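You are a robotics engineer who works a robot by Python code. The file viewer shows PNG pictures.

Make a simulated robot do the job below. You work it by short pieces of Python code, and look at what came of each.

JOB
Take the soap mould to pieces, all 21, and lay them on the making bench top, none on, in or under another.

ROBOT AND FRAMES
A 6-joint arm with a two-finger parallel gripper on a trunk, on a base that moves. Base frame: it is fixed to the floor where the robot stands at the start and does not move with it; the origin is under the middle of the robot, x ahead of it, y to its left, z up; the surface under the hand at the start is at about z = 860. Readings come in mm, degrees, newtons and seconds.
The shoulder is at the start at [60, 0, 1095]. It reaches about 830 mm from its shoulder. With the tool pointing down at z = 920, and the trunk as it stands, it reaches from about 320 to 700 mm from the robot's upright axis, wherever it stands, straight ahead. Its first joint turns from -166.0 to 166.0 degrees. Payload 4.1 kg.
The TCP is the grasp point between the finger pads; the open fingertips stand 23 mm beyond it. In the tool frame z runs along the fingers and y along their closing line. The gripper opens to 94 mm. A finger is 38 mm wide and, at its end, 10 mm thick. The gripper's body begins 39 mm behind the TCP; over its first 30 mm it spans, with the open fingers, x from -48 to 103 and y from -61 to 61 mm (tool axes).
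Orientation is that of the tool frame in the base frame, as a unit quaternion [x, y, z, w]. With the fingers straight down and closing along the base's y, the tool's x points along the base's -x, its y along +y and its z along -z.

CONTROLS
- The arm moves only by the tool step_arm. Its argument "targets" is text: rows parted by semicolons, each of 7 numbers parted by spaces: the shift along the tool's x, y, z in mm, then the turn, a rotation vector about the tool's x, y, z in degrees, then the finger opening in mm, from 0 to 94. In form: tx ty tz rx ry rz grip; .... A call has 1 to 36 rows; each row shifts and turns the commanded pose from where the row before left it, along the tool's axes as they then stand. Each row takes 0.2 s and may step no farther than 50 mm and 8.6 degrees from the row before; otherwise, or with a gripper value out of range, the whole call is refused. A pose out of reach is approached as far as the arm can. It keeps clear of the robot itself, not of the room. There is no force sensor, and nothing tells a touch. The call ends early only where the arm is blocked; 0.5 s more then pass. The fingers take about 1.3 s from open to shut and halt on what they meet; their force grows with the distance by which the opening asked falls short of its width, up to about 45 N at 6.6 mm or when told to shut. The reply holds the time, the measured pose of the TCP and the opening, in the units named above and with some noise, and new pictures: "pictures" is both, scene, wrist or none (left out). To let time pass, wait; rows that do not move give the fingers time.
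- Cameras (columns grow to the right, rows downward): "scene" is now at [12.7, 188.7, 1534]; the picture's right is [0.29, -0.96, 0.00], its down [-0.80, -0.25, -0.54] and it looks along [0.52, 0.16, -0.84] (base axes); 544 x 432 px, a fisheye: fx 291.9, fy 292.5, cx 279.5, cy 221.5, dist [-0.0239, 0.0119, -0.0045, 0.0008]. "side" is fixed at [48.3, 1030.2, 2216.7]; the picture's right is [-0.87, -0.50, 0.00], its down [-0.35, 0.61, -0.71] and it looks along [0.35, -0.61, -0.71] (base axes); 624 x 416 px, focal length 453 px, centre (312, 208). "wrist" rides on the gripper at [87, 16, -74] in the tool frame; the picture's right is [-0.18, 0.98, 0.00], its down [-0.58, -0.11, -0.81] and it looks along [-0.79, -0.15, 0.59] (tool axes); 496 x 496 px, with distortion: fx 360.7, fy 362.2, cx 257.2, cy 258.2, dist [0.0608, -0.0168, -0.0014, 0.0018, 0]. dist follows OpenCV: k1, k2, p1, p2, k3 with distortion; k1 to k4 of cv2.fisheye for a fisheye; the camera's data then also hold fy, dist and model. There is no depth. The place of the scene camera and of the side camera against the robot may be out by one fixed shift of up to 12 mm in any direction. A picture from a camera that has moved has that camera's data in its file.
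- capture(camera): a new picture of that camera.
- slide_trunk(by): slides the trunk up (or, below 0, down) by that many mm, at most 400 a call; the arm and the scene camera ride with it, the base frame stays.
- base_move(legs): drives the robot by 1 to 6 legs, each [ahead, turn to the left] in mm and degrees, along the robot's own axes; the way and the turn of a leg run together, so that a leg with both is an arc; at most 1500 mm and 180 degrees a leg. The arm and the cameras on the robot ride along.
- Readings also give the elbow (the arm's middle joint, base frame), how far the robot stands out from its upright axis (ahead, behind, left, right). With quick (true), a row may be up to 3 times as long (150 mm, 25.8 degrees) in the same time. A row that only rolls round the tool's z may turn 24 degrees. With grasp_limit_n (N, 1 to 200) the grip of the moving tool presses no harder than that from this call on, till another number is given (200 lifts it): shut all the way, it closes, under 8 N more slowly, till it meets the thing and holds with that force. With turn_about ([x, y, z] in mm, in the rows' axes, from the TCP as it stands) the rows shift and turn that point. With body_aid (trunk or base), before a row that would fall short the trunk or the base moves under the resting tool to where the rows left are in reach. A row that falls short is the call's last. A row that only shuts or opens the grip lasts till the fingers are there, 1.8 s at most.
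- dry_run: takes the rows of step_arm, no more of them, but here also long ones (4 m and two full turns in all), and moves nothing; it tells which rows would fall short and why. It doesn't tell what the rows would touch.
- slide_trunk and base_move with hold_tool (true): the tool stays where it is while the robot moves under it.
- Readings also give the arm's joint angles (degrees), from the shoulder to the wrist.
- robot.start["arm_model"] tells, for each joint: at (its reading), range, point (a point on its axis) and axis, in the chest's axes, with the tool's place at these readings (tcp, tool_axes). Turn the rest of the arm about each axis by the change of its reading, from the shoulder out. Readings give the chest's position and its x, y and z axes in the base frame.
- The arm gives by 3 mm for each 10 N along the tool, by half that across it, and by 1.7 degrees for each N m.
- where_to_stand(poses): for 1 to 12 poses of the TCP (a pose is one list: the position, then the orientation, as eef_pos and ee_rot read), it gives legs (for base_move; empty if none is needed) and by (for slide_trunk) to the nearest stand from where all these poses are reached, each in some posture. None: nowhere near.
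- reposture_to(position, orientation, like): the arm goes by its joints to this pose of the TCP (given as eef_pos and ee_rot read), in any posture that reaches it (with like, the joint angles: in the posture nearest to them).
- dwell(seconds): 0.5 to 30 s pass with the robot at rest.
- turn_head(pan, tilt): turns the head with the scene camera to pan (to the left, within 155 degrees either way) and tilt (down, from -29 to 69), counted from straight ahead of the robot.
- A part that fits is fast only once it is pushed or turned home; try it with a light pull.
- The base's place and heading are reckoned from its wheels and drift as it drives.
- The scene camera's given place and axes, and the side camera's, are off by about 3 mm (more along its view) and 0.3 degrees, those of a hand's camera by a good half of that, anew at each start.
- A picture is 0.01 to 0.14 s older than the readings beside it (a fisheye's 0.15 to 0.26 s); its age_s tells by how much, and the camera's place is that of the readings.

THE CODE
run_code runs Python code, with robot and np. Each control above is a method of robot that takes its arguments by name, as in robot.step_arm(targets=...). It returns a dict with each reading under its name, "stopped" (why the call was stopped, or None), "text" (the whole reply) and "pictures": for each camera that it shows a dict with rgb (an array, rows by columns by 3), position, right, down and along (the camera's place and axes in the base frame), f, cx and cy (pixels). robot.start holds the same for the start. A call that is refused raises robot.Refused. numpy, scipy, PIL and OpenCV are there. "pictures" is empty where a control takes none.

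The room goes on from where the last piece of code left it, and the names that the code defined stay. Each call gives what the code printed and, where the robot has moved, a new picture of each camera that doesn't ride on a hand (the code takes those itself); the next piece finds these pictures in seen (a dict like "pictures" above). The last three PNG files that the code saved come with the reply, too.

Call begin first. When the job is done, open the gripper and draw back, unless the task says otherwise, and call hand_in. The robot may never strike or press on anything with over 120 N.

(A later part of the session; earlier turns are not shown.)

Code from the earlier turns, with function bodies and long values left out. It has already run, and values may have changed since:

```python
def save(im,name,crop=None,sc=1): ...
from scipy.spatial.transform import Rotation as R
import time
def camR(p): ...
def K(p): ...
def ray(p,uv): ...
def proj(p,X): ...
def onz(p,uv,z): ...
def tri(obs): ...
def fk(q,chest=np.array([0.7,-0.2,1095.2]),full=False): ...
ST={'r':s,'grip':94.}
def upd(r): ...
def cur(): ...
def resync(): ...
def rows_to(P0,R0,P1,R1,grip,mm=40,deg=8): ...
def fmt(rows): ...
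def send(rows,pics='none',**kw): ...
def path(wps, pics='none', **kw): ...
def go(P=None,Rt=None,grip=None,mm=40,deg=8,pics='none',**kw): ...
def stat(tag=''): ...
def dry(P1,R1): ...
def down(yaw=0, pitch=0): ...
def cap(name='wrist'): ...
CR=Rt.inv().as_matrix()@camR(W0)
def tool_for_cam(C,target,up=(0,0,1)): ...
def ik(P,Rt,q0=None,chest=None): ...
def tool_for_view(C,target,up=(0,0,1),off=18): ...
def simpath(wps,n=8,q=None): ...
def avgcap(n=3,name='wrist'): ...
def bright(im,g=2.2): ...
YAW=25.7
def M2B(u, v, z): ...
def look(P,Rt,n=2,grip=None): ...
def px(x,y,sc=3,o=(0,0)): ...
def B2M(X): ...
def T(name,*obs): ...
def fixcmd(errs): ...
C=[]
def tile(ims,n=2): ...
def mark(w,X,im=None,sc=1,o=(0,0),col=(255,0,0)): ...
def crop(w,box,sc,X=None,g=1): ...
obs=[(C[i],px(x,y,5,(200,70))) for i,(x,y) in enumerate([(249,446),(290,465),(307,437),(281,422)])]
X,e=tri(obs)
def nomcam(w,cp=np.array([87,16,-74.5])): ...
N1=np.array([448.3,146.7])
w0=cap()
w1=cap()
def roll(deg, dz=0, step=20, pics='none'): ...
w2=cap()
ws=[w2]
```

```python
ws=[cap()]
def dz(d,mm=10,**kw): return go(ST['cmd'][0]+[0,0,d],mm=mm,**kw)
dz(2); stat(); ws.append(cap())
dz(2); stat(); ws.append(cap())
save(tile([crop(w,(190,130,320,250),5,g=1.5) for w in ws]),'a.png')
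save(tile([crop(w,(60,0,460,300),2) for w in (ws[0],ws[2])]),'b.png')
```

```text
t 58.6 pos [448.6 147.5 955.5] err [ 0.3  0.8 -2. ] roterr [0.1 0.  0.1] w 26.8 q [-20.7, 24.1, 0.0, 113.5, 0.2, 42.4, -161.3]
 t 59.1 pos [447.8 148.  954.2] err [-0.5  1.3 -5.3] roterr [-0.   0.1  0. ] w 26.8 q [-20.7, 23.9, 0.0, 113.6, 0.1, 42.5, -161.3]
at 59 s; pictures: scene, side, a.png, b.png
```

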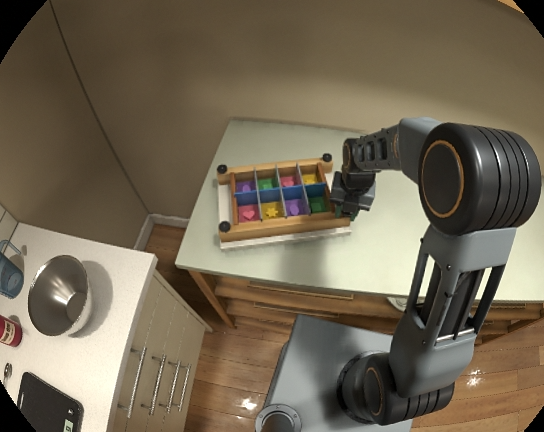

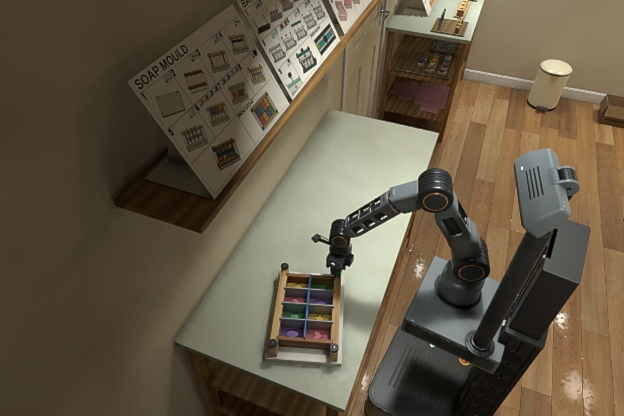

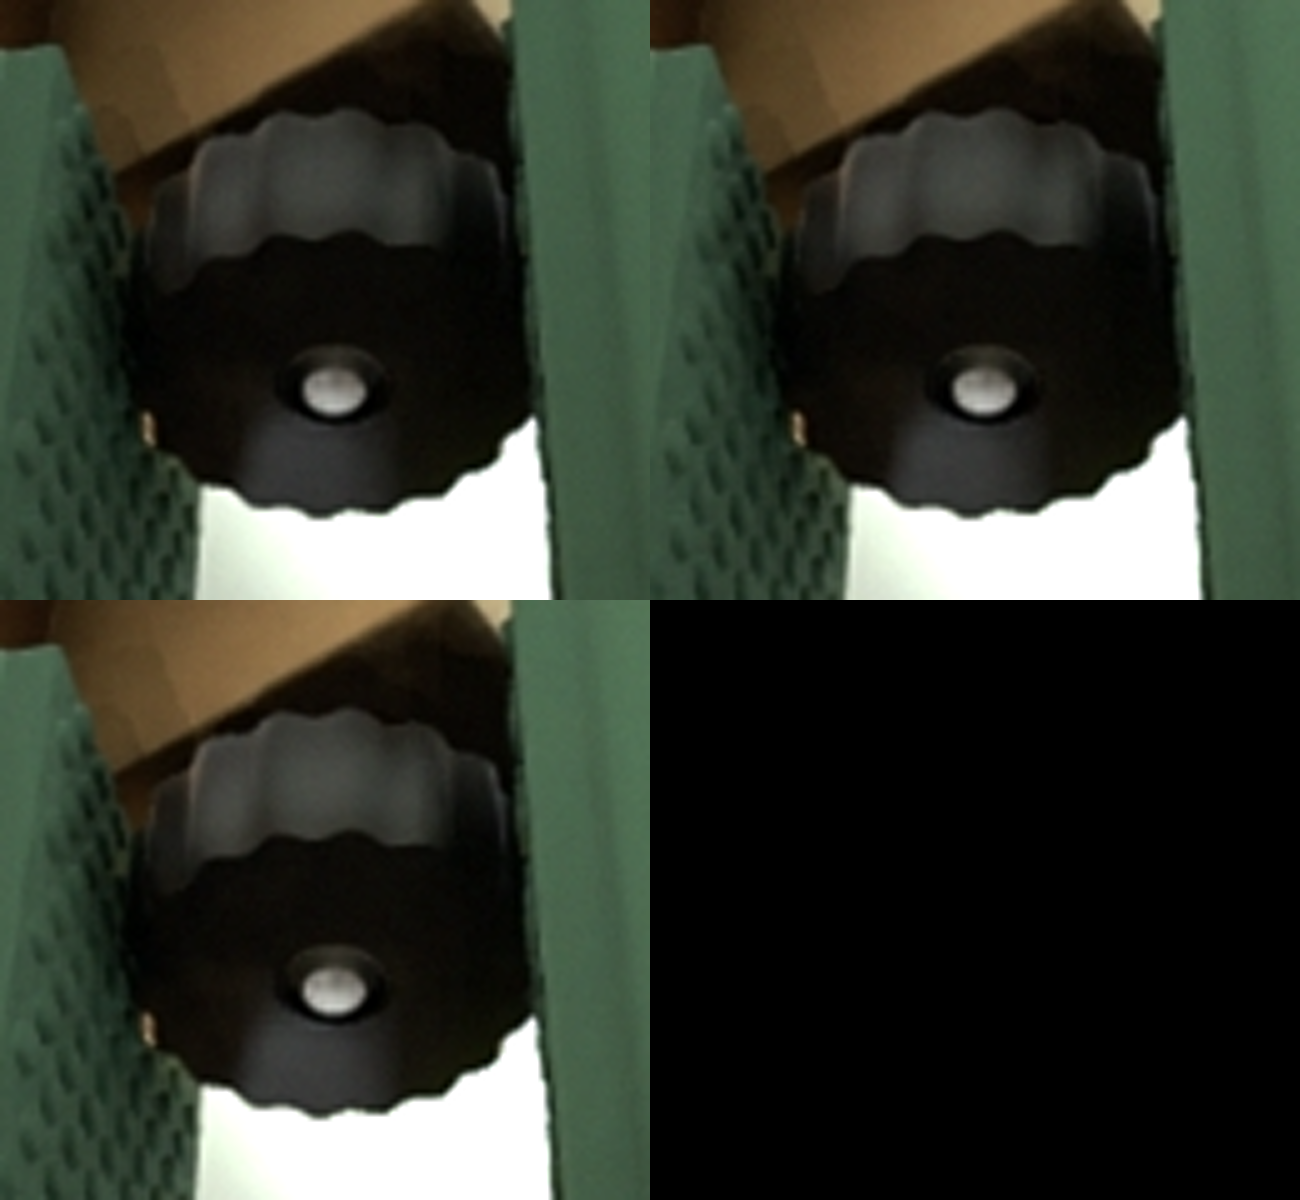

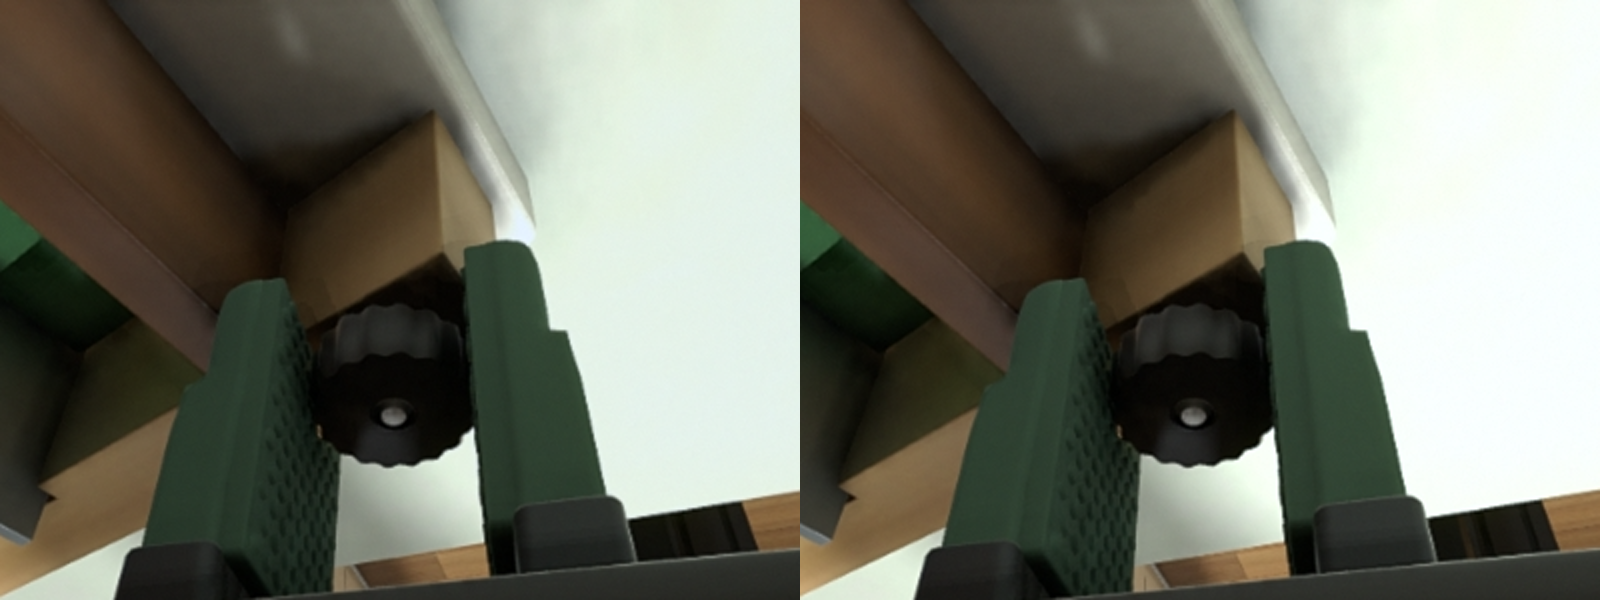

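```python
dz(-4)
def stroke(rise=1.2,op=42,pull=4):
    go(grip=op)
    q7=ST['r']['joint angles'][6]
    roll(-(164-q7),0,step=23.5)
    go(grip=0); z0=ST['r']['eef_pos'][2]; wd=ST['r']['width']
    roll(328,rise,step=20); z1=ST['r']['eef_pos'][2]
    dz(pull); upd(robot.dwell(seconds=0.5)); z2=ST['r']['eef_pos'][2]
    w=cap()
    print('w',wd,'z',z0,z1,z2,'cmd',ST['cmd'][0],'xy',ST['r']['eef_pos'][:2],'t',ST['r']['time'])
    return w,z2-(ST['cmd'][0][2]-pull)
ws=[]
t0=time.time()
w,d=stroke(); ws.append(w); print(d,time.time()-t0)
save(tile([crop(w,(190,130,320,250),5,g=1.5) for w in ws]),'a.png')
```

```text
w 26.8 z 954.9 957.0 957.1 cmd [448.3 146.7 960.7] xy [447.8, 146.2] t 70.6
0.39999999999997726 27.413219690322876
at 71 s; pictures: scene, side, a.png
```

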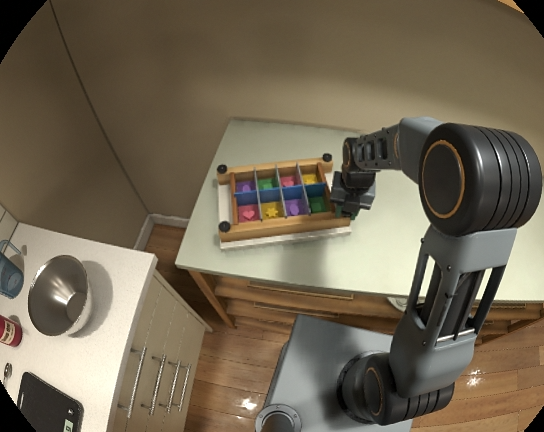

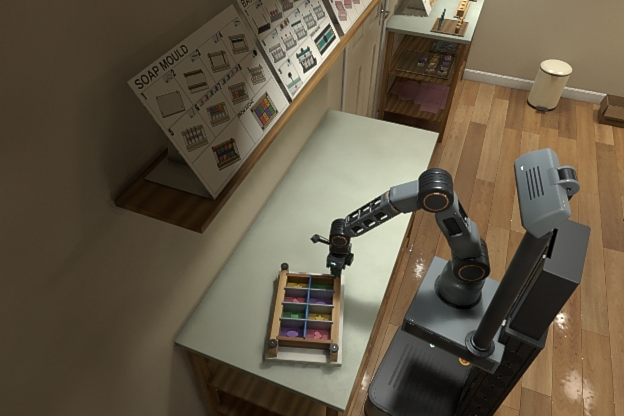

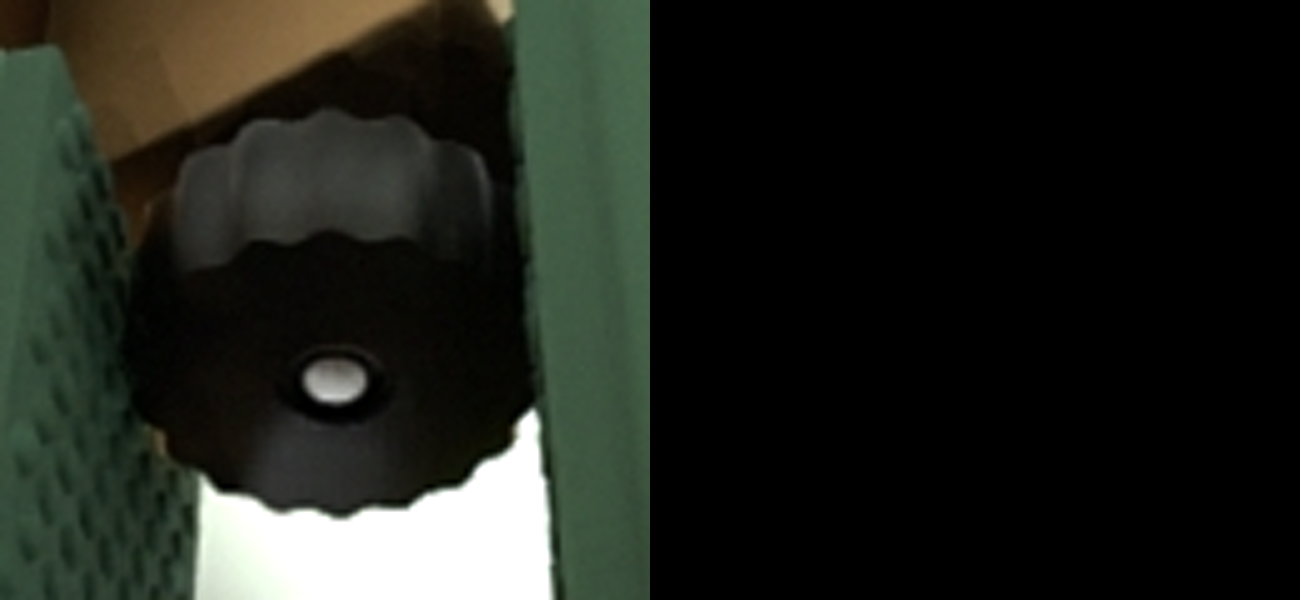

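```python
def strokes(n,rise=1.1,first=False):
    ws=[]
    for i in range(n):
        if not(first and i==0): dz(-4)
        w,d=stroke(rise); ws.append(w)
        if d>2.2 or ST['r']['width']<24: print('FREE?',d); break
    save(tile([crop(w,(190,110,320,250),3,g=1.5) for w in ws],4),'a.png')
    return ws
ws=strokes(4)
```

```text
w 27.3 z 958.2 959.2 959.3 cmd [448.3 146.7 961.8] xy [448.3, 147.1] t 82.1
w 27.1 z 960.3 961.2 961.3 cmd [448.3 146.7 962.9] xy [447.7, 147.0] t 92.7
FREE? 2.3999999999998636
at 93 s; pictures: scene, side, a.png
```

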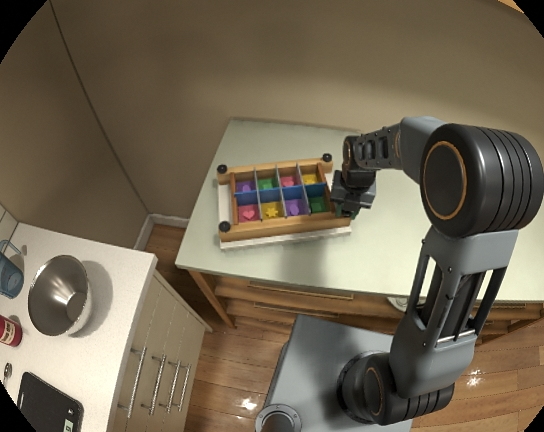

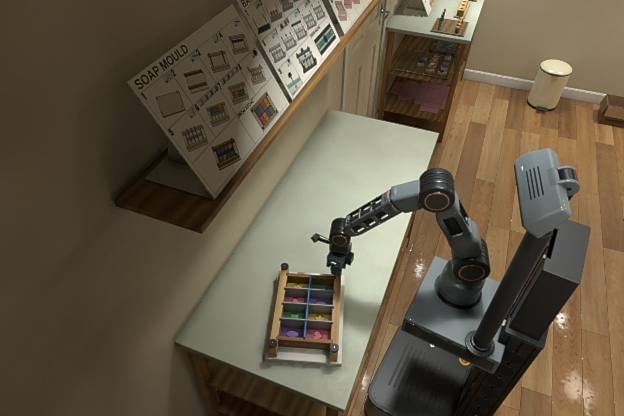

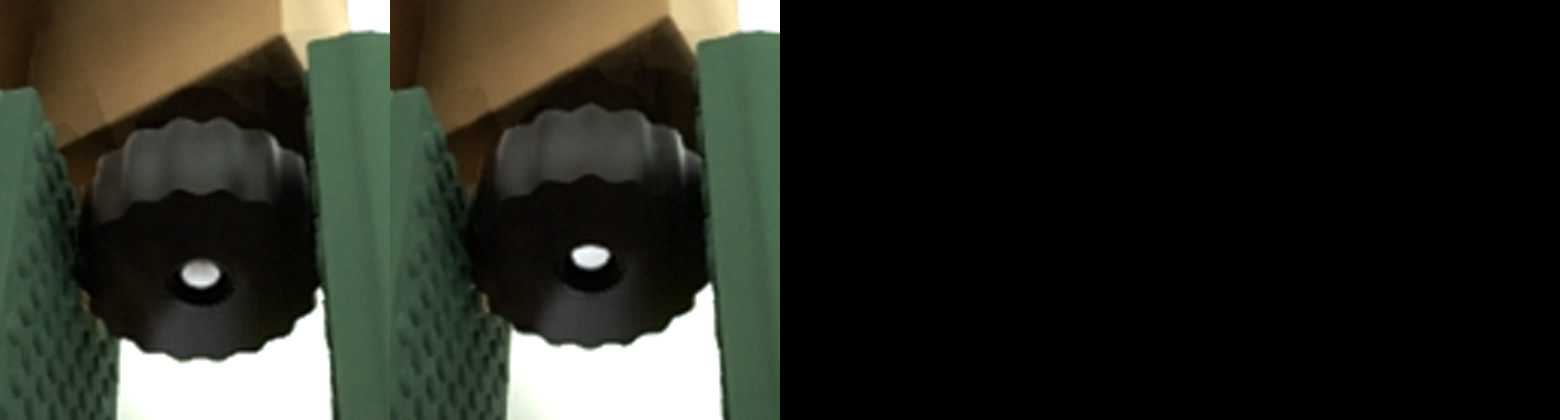

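```python
def stroke(Pn,rise=1.0,op=42,pull=4,turn=328):
    go(grip=op)
    q7=ST['r']['joint angles'][6]
    a=cur()[0]
    if abs(164-q7)>3: roll(-(164-q7),0,step=23.5)
    m=cur()[0]
    # re-base on the measured pose in free air
    e=m-ST['cmd'][0]; e[:2]*=0.5
    ST['cmd']=(ST['cmd'][0]+e,ST['cmd'][1])
    go(Pn,mm=10)
    go(grip=0); z0=ST['r']['eef_pos'][2]; wd=ST['r']['width']
    roll(turn,rise,step=20); z1=ST['r']['eef_pos'][2]; wa=cap()
    dz(pull); upd(robot.dwell(seconds=0.5)); z2=ST['r']['eef_pos'][2]
    w=cap()
    print('w',wd,'e',e,'z',z0,z1,z2,'want',round(Pn[2],1),'xy',ST['r']['eef_pos'][:2],'t',ST['r']['time'])
    return w,z2-z1
NS={'k':4}
def strokes(N,n,z00=954,rise=1.0,first=False):
    ws=[]
    for i in range(n):
        if not(first and i==0): dz(-4)
        w,d=stroke(np.array([*N,z00+rise*NS['k']]),rise); ws.append(w); NS['k']+=1
        if d>2.2 or ST['r']['width']<24: print('FREE?',d); break
    print('strokes',NS['k'])
    save(tile([crop(w,(190,110,320,250),3,g=1.5) for w in ws],4),'a.png')
    return ws
ws=strokes(N1,4)
```

```text
w 26.8 e [-0.2  0.1  2.3] z 959.2 958.6 964.5 want 958.0 xy [448.0, 147.5] t 104.1
FREE? 5.899999999999977
strokes 5
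at 104 s; pictures: scene, side, a.png
```

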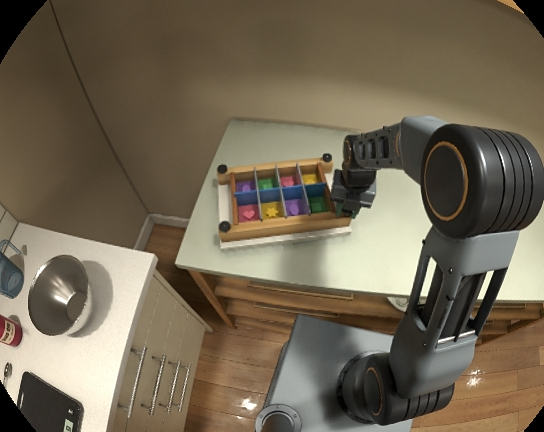

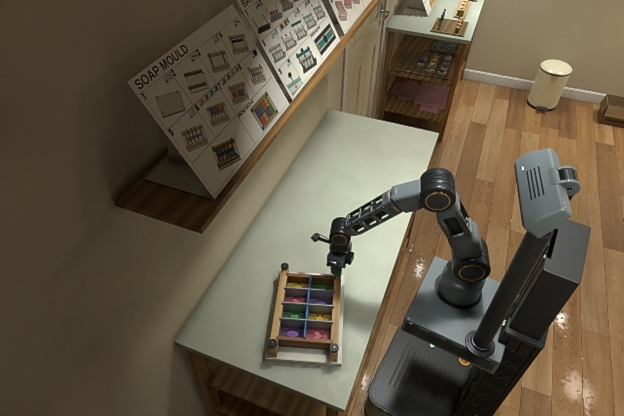

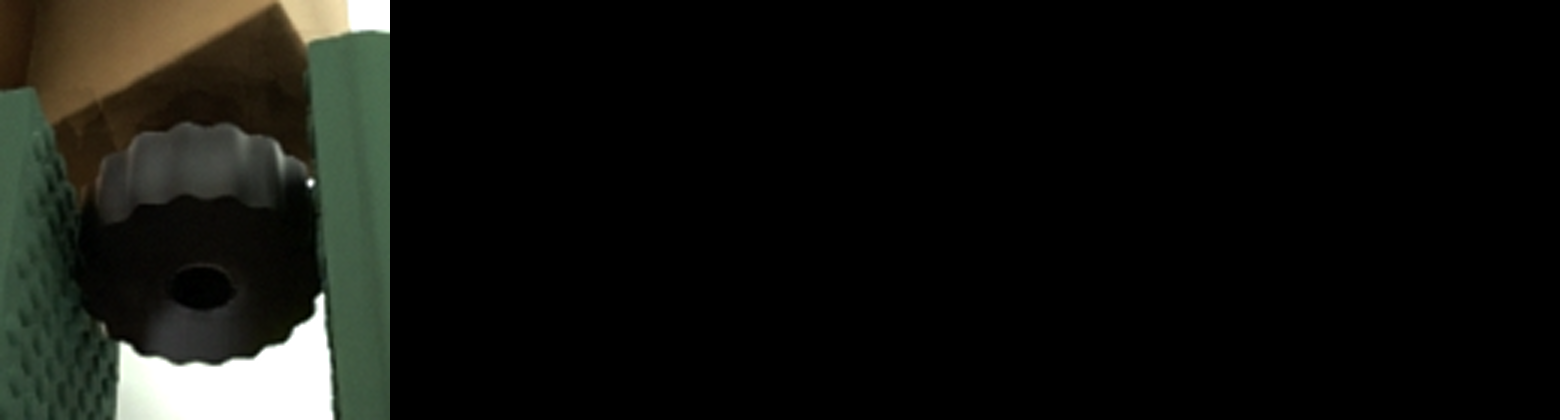

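```python
BY=8.4; BO=np.array([299.,0])
def Bn(a,b,z):
    c,s_=np.cos(np.radians(BY)),np.sin(np.radians(BY)); return np.array([BO[0]+c*a-s_*b,BO[1]+s_*a+c*b,z])
def toBn(X):
    c,s_=np.cos(np.radians(BY)),np.sin(np.radians(BY)); d=np.array(X[:2])-BO; return np.array([c*d[0]+s_*d[1],-s_*d[0]+c*d[1],X[2]])
dz(15,mm=3); stat(); w0=cap()
dz(25); stat()
def rollto(q7): roll(ST['r']['joint angles'][6]-q7,0,step=22)
rollto(0)
P=Bn(75,95,1005); go(P,down(YAW)); stat(); w1=cap()
save(tile([crop(w,(0,0,496,320),1.5) for w in (w0,w1)]),'a.png')
```

```text
t 105.4 pos [448.1 146.4 978.2] err [-0.2 -0.3  0.2] roterr [ 0.1  0.  -0.1] w 26.8 q [-20.6, 21.3, 0.0, 112.8, 0.1, 45.8, -163.8]
 t 106.3 pos [ 447.2  145.2 1003.4] err [-1.1 -1.5  0.4] roterr [ 0.1  0.  -0.1] w 26.8 q [-20.5, 18.4, 0.0, 111.9, 0.1, 49.6, -163.9]
 t 109.6 pos [ 360.1  102.9 1003.3] err [ 0.8 -2.  -1.7] roterr [ 0.1  0.  -0. ] w 26.8 q [-19.1, 3.5, 0.0, 132.1, 0.1, 44.3, -6.7]
at 110 s; pictures: scene, side, a.png
```

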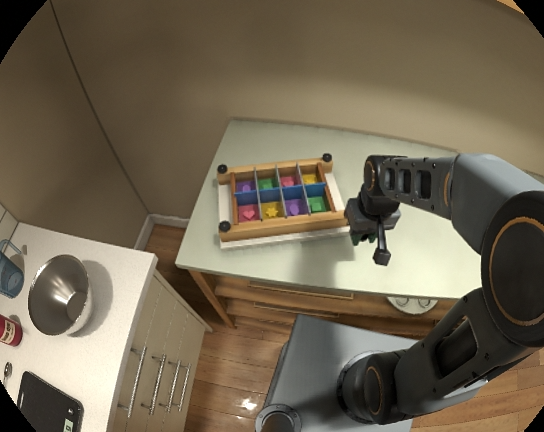

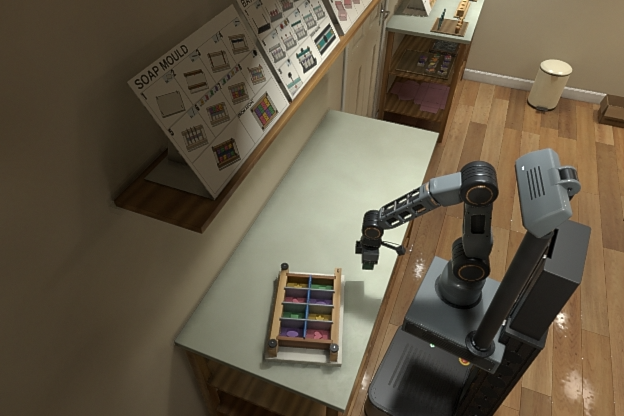

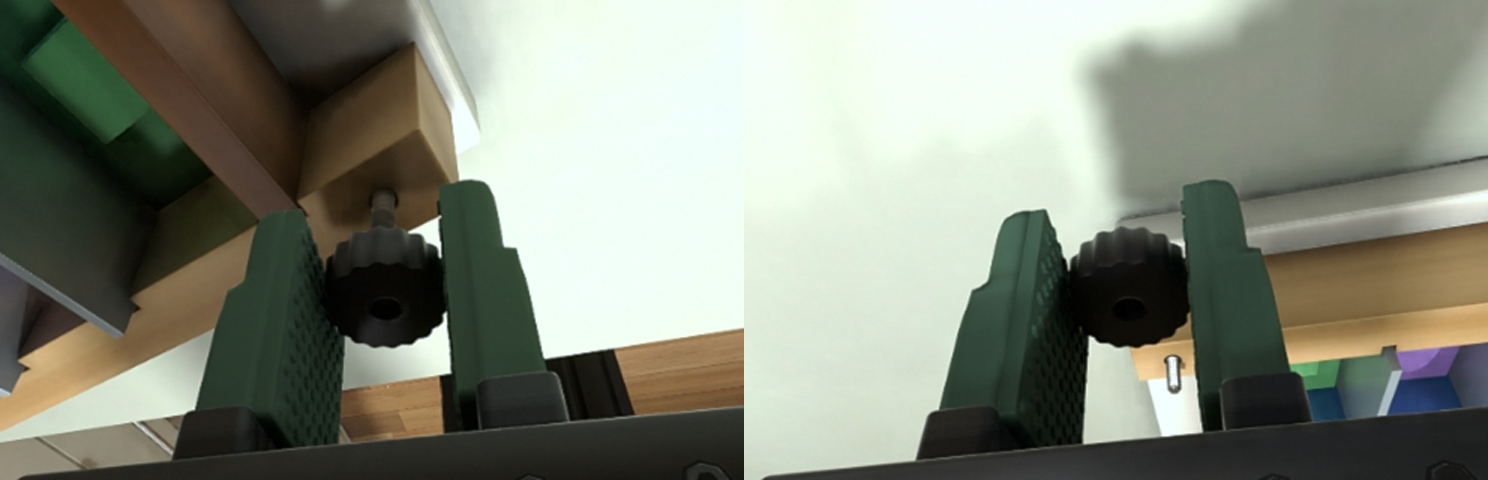

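```python
def gz(z,mm=30,**kw):
    P=ST['cmd'][0].copy();P[2]=z;return go(P,mm=mm,**kw)
gz(897); stat()
for z in (892,889,887,885):
    gz(z,mm=3); stat()
w=cap(); save(w['rgb'],'a.png',(0,0,496,320),2)
```

```text
t 110.9 pos [359.3 103.  894.7] err [-0.  -1.9 -2.3] roterr [ 0.  -0.1 -0. ] w 26.8 q [-19.1, 21.0, 0.0, 134.9, 0.1, 24.0, -6.7]
 t 111.6 pos [358.1 103.  891.3] err [-1.2 -1.9 -0.7] roterr [ 0.  -0.1 -0. ] w 26.8 q [-19.1, 21.8, 0.0, 134.9, 0.1, 23.2, -6.7]
 t 112.1 pos [358.6 104.3 888.9] err [-0.7 -0.6 -0.1] roterr [ 0.  0. -0.] w 26.8 q [-19.1, 22.2, 0.0, 134.8, 0.1, 22.9, -6.7]
 t 112.6 pos [358.3 103.9 886. ] err [-1. -1. -1.] roterr [ 0.1  0.  -0. ] w 26.8 q [-19.2, 22.6, 0.0, 134.8, 0.1, 22.5, -6.6]
 t 113.2 pos [357.5 104.8 884.5] err [-1.8 -0.1 -0.5] roterr [ 0.  0. -0.] w 26.8 q [-19.2, 23.0, 0.0, 134.8, 0.1, 22.2, -6.6]
at 113 s; pictures: scene, side, a.png
```

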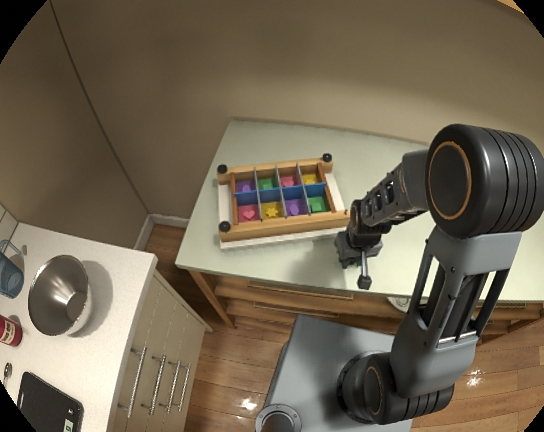

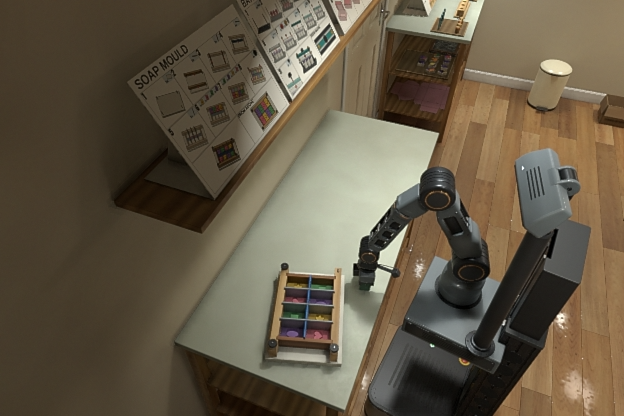

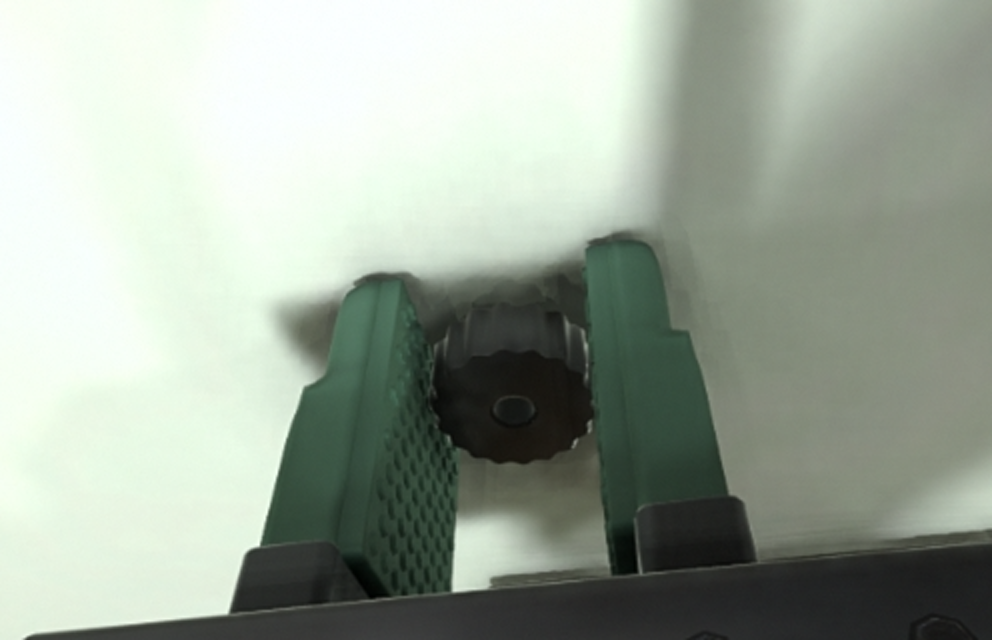

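```python
ws=[w]
for z in (883,881,880):
    gz(z,mm=3); stat(); ws.append(cap())
save(tile([crop(w,(150,90,370,250),3) for w in ws]),'a.png')
```

```text
t 113.7 pos [357.5 104.8 884. ] err [-1.8 -0.1  1. ] roterr [ 0.  0. -0.] w 26.8 q [-19.2, 23.1, 0.0, 134.8, 0.1, 22.1, -6.6]
 t 114.0 pos [357.5 104.8 884. ] err [-1.8 -0.1  3. ] roterr [ 0.  -0.1 -0. ] w 26.8 q [-19.2, 23.2, 0.0, 134.7, 0.2, 22.0, -6.6]
 t 114.4 pos [357.4 104.8 884. ] err [-1.9 -0.1  4. ] roterr [ 0.  -0.1 -0. ] w 26.8 q [-19.2, 23.2, 0.0, 134.7, 0.2, 22.0, -6.6]
at 114 s; pictures: scene, side, a.png
```

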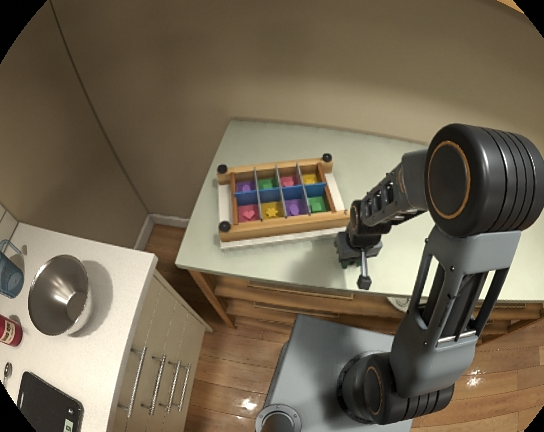

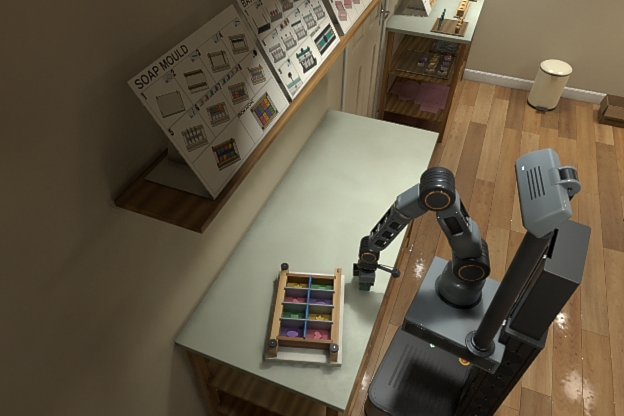

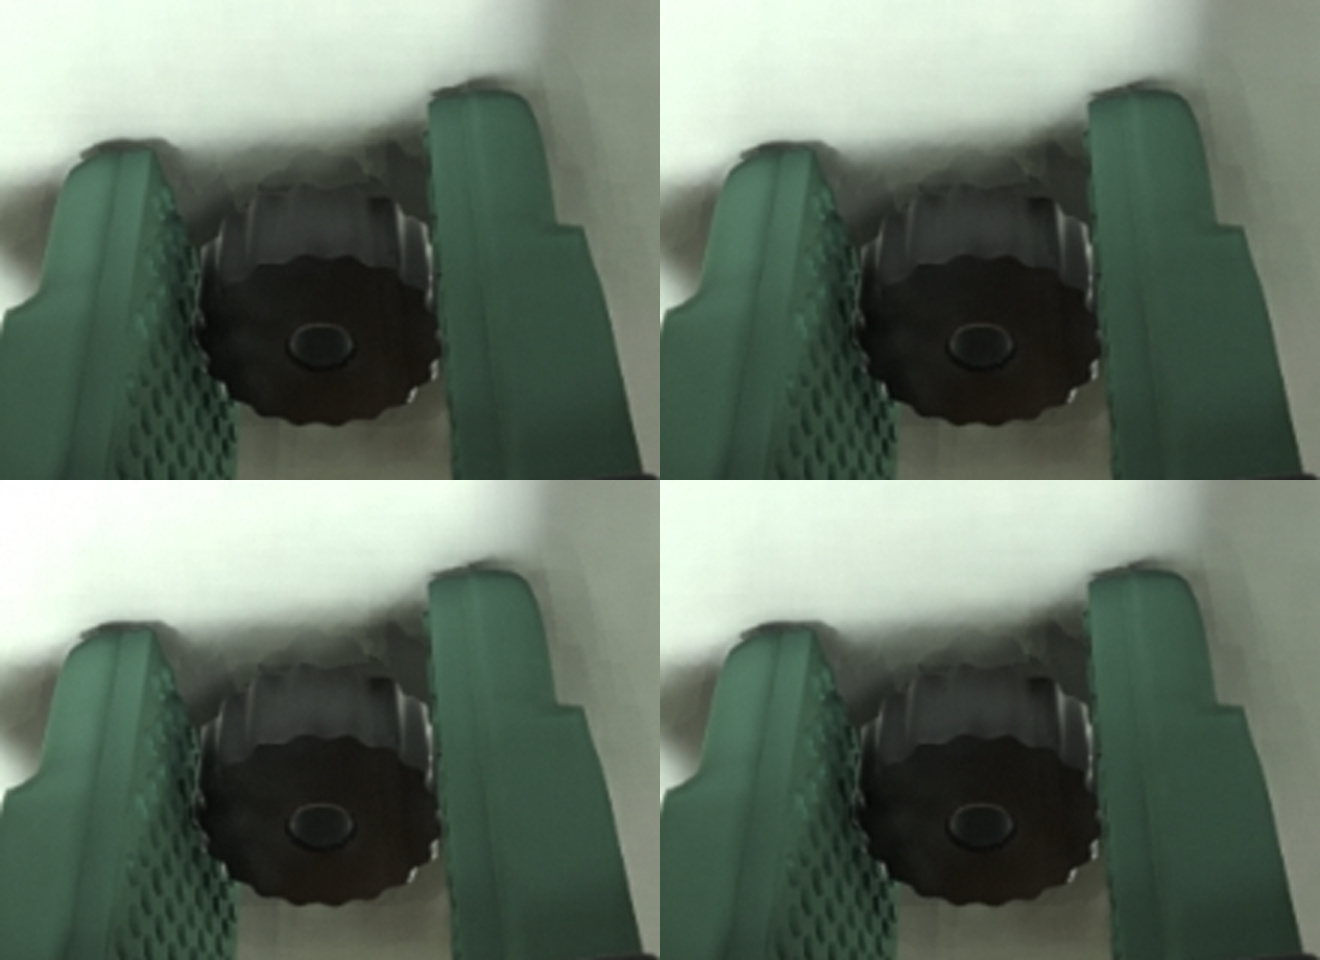

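```python
gz(884.5,mm=3); go(grip=44); stat(); gz(1000); stat(); w0=cap()
def rebase(k=1.0):
    upd(robot.dwell(seconds=0.5)); P,Rt=cur(); Pc,Rc=ST['cmd']
    ST['cmd']=(Pc+k*(P-Pc),Rc)
rebase(0.7)
N2=M2B(93,-148,0)[:2]; print(N2)
C=[]
go([*N2,1000],down(YAW),50)
for y in (YAW,YAW-85,YAW-165):
    C.append(look([*N2,980],down(y))); stat()
save(tile([crop(w,(200,100,320,220),5,[*N2,943]) for w in C]),'a.png')
save(w0['rgb'],'b.png',(0,0,496,320),2)
```

```text
t 115.8 pos [357.5 104.9 884. ] err [-1.8 -0.  -0.5] roterr [ 0.  0. -0.] w 44.0 q [-19.2, 23.1, 0.0, 134.8, 0.1, 22.1, -6.6]
 t 117.1 pos [ 357.8  104.3 1002. ] err [-1.5 -0.6  2. ] roterr [ 0.  0. -0.] w 44.0 q [-19.3, 3.5, 0.0, 132.4, 0.1, 44.0, -6.4]
[614.8 226.3]
 t 120.7 pos [615.9 228.3 980.2] err [1.1 2.  0.2] roterr [ 0.  0. -0.] w 50.2 q [-22.2, 53.4, 0.0, 57.5, 0.0, 69.1, -3.4]
 t 122.6 pos [616.2 226.5 979.8] err [ 1.4  0.2 -0.2] roterr [-0.2 -0.   0.2] w 50.2 q [-22.2, 53.3, 0.0, 57.8, -0.1, 69.0, 81.4]
 t 124.5 pos [615.4 226.7 980.9] err [0.6 0.4 0.9] roterr [-0.1 -0.3  0.2] w 50.2 q [-22.2, 53.2, 0.0, 58.0, -0.2, 68.7, 161.5]
at 124 s; pictures: scene, side, a.png, b.png
```

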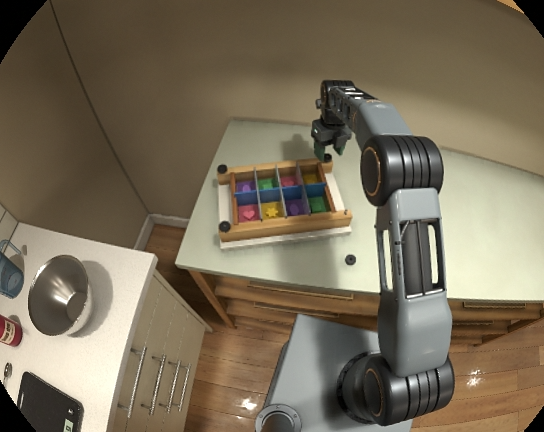

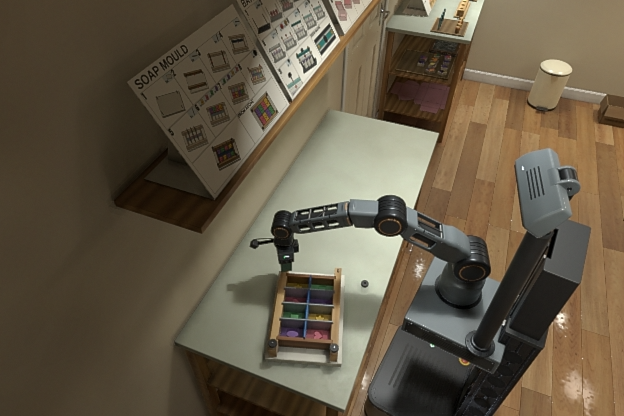

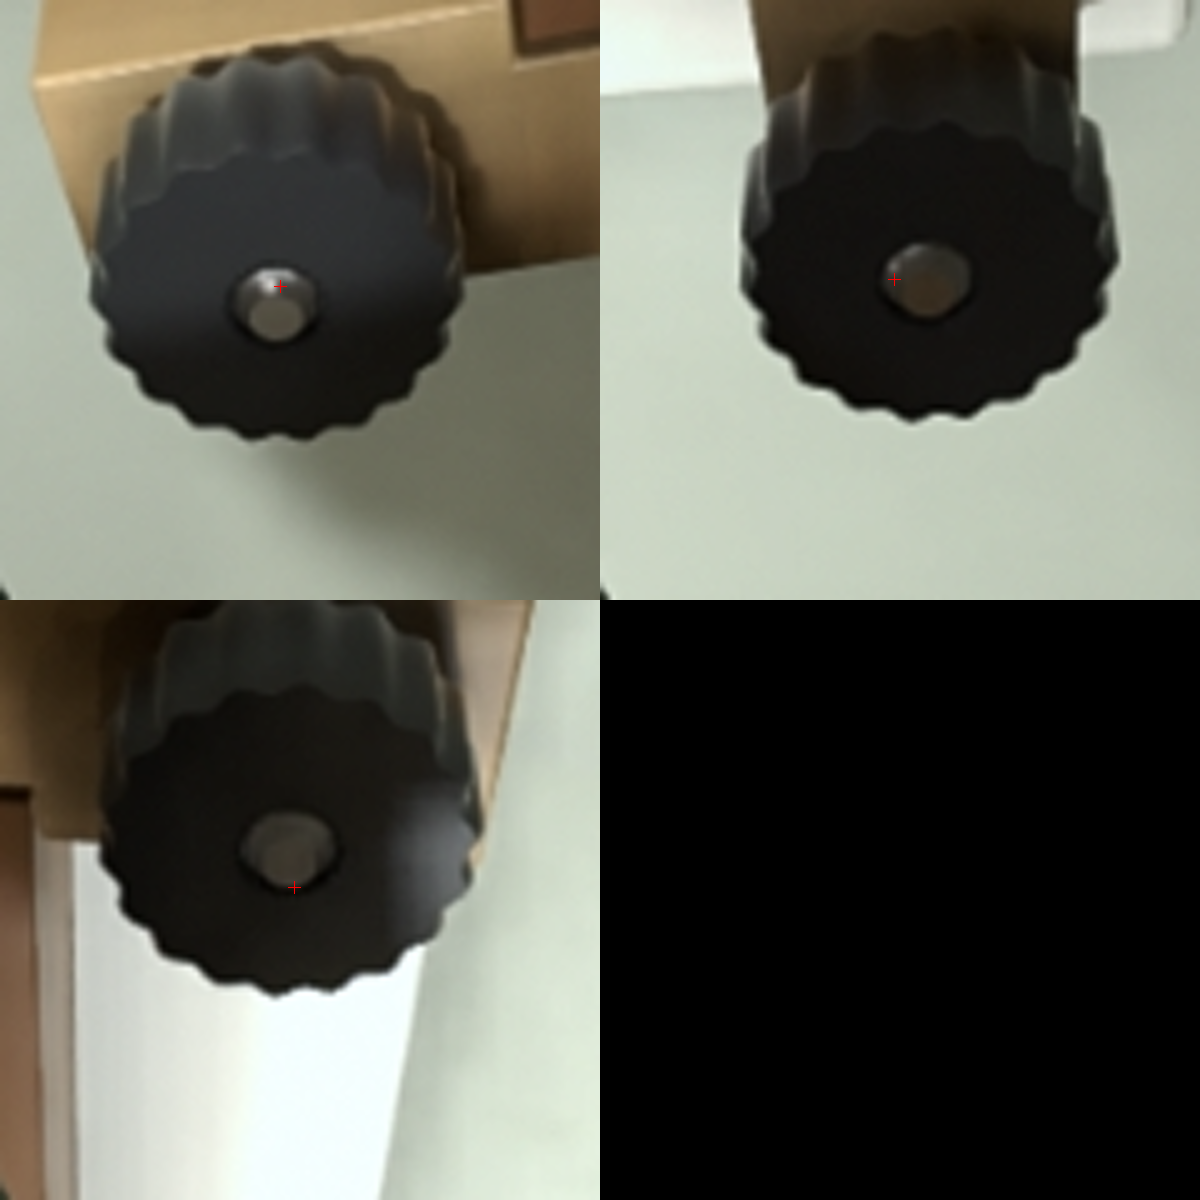

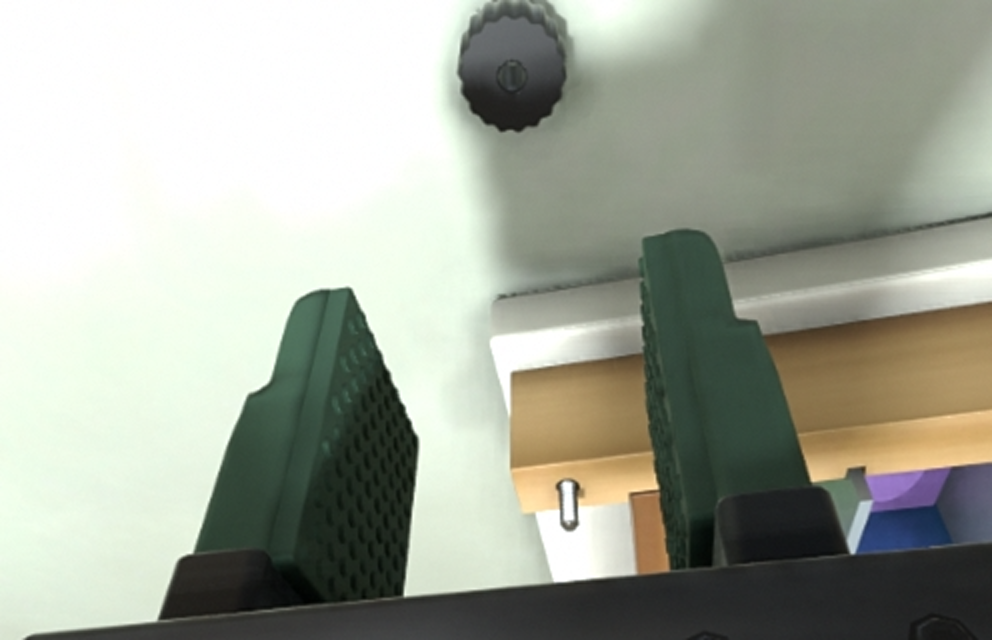

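```python
obs=[(C[i],px(x,y,5,(200,100))) for i,(x,y) in enumerate([(276,316),(327,291),(291,263)])]
X,e=tri(obs); print(X,e); Xn,e=tri([(nomcam(w),uv) for w,uv in obs]); print(Xn,e)
N2=X[:2].copy()
rebase(0.6)
go([*N2,975]); go([*N2,954],None,42,mm=8); stat()
NS['k']=0
ws=strokes(N2,6,first=True)
```

```text
[617.  227.1 943.7] [[1.2, 0.4], [-0.3, -1.1], [1.9, 0.6]]
[617.4 226.8 942.6] [[1.7, 0.2], [-1.0, 0.3], [1.5, -0.6]]
 t 126.8 pos [618.1 226.  953.6] err [ 1.1 -1.1 -0.4] roterr [-0.1 -0.3  0.2] w 41.8 q [-22.1, 55.7, 0.0, 57.9, -0.2, 66.2, 161.3]
w 26.7 e [ 0.6 -0.5 -0.4] z 954.1 954.9 954.9 want 954.0 xy [618.5, 227.4] t 133.9
w 26.5 e [-0.2  0.1  1. ] z 955.6 956.5 956.5 want 955.0 xy [616.8, 227.8] t 144.9
w 26.7 e [0.4 0.  1.6] z 955.6 956.4 956.4 want 956.0 xy [615.8, 227.7] t 155.9
w 26.5 e [-0.1 -0.   0.1] z 956.0 957.4 957.4 want 957.0 xy [617.3, 227.1] t 166.9
w 26.6 e [ 0.5 -0.1 -1. ] z 959.8 960.3 965.6 want 958.0 xy [617.3, 226.6] t 178.3
FREE? 5.300000000000068
strokes 5
at 178 s; pictures: scene, side, a.png
```

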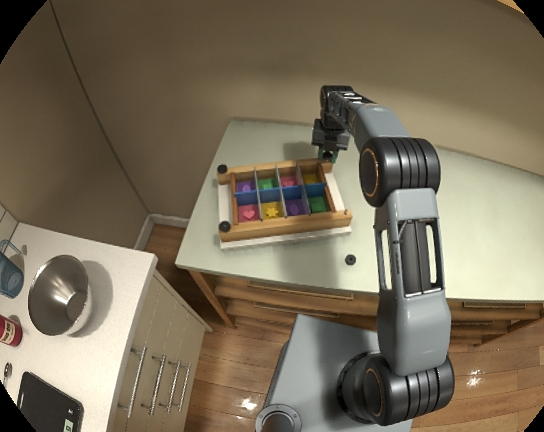

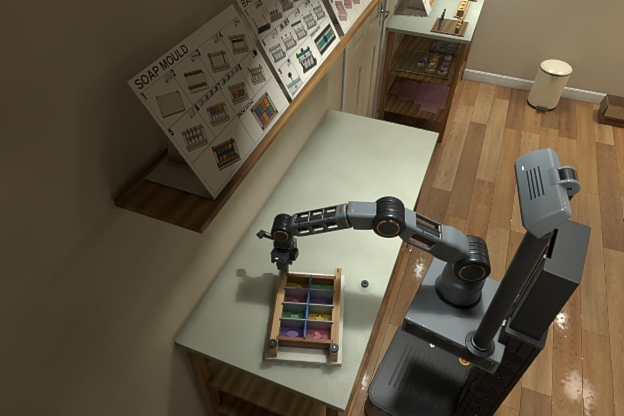

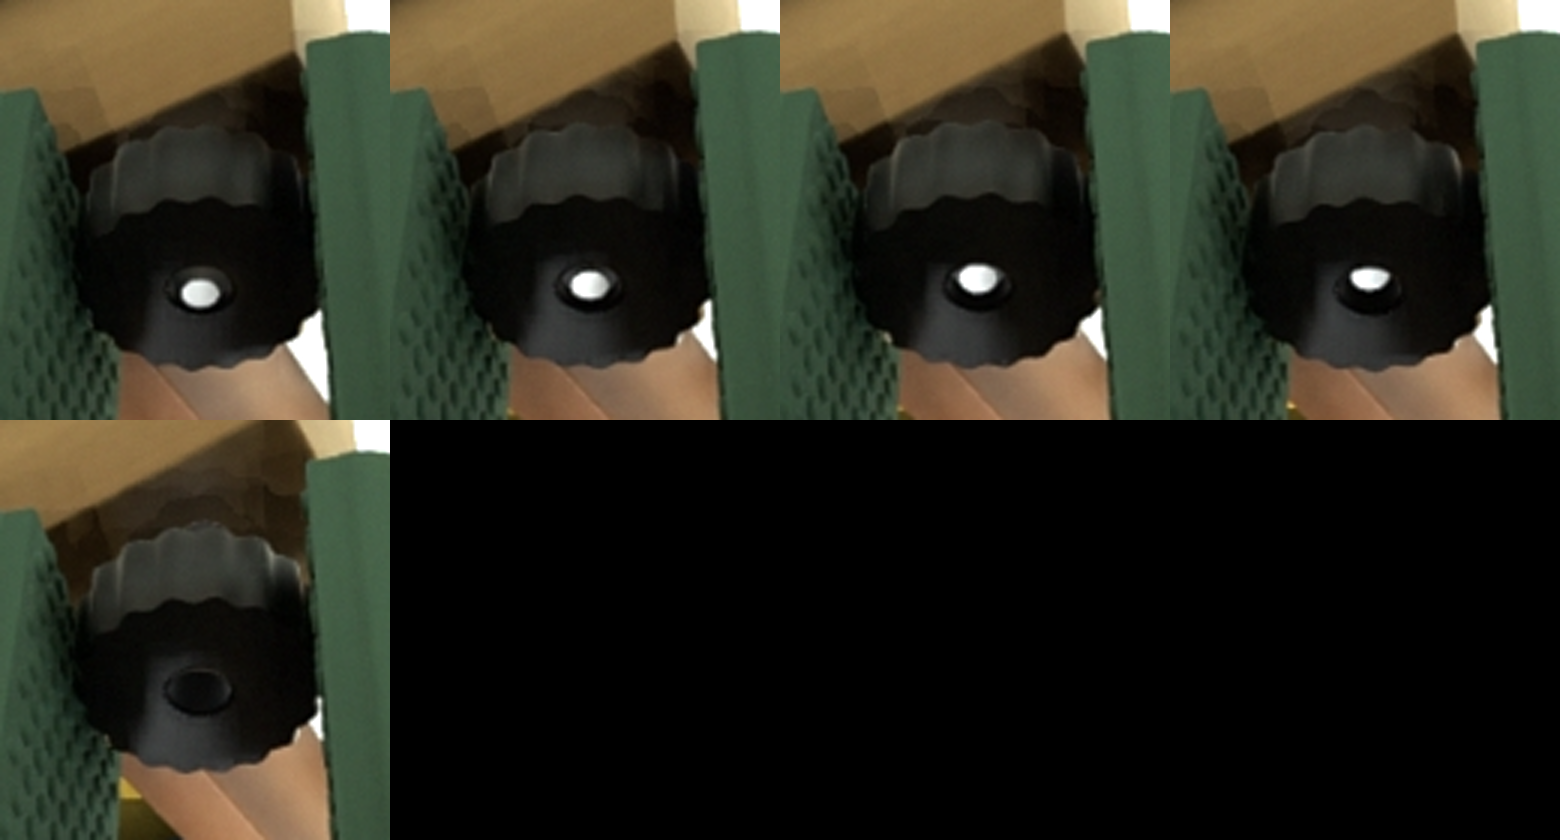

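```python
def touchdown(z0,zmin,step=1.5,thr=2.0):
    gz(z0+8); rebase(0.8); gz(z0,mm=5); z=z0; hist=[(z,ST['r']['eef_pos'][2])]
    while z>zmin:
        z-=step; gz(z,mm=3); m=ST['r']['eef_pos'][2]; hist.append((z,m))
        if len(hist)>=3 and hist[-3][1]-m<0.8 and m-z>thr-0.5: break
    print('touch',hist)
    m=hist[-1][1]; gz(max(z,m-0.5),mm=3); return m
dz(15,mm=3); dz(25); rollto(0); w0=cap()
go(Bn(62,152,1000),down(YAW)); stat()
touchdown(890,882); go(grip=42); stat(); gz(1000); w1=cap()
YAW=25.55; MC=(N1+N2)/2+148*np.array([-np.sin(np.radians(YAW)),np.cos(np.radians(YAW))]); print(MC)
N3=M2B(-93.4,148,0)[:2]; print(N3)
go([*N3,1000],down(YAW),50); rebase(0.7)
C=[]
for y in (YAW+15,YAW-70,YAW-130):
    C.append(look([*N3,980],down(y))); stat()
save(tile([crop(w,(200,100,320,220),5,[*N3,943]) for w in C]),'a.png')
save(tile([crop(w,(0,0,496,320),1.5) for w in (w0,w1)]),'b.png')
```

```text
t 184.9 pos [337.  162.1 999.4] err [-1.1  2.7 -0.6] roterr [ 0.1 -0.2 -0.6] w 26.6 q [-30.4, 4.4, 0.0, 131.8, 0.0, 43.6, 5.3]
touch [(890, 890.2), (888.5, 888.2), (887.0, 886.4), (885.5, 885.3), (884.0, 885.3), (882.5, 885.3)]
 t 190.6 pos [336.8 160.1 882.7] err [-0.7 -0.7 -2.1] roterr [ 0.   0.  -0.5] w 41.8 q [-30.4, 23.7, 0.0, 133.9, 0.1, 22.4, 5.1]
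[468.8 320.4]
[320.7 413.7]
 t 195.4 pos [320.3 415.6 980.3] err [-0.4  1.9  0.3] roterr [ 0.  -0.1 -0.6] w 49.7 q [-57.8, 32.4, 0.0, 94.5, 0.0, 53.0, 17.8]
 t 197.2 pos [320.4 414.1 979. ] err [-0.3  0.4 -1. ] roterr [-0.1  0.  -0.2] w 49.7 q [-57.8, 32.6, 0.0, 94.3, -0.1, 53.2, 102.6]
 t 198.9 pos [320.4 413.9 979.1] err [-0.3  0.2 -0.9] roterr [-0.2 -0.3 -0.5] w 49.7 q [-57.9, 32.5, 0.0, 94.5, -0.4, 53.0, 163.0]
at 199 s; pictures: scene, side, a.png, b.png
```

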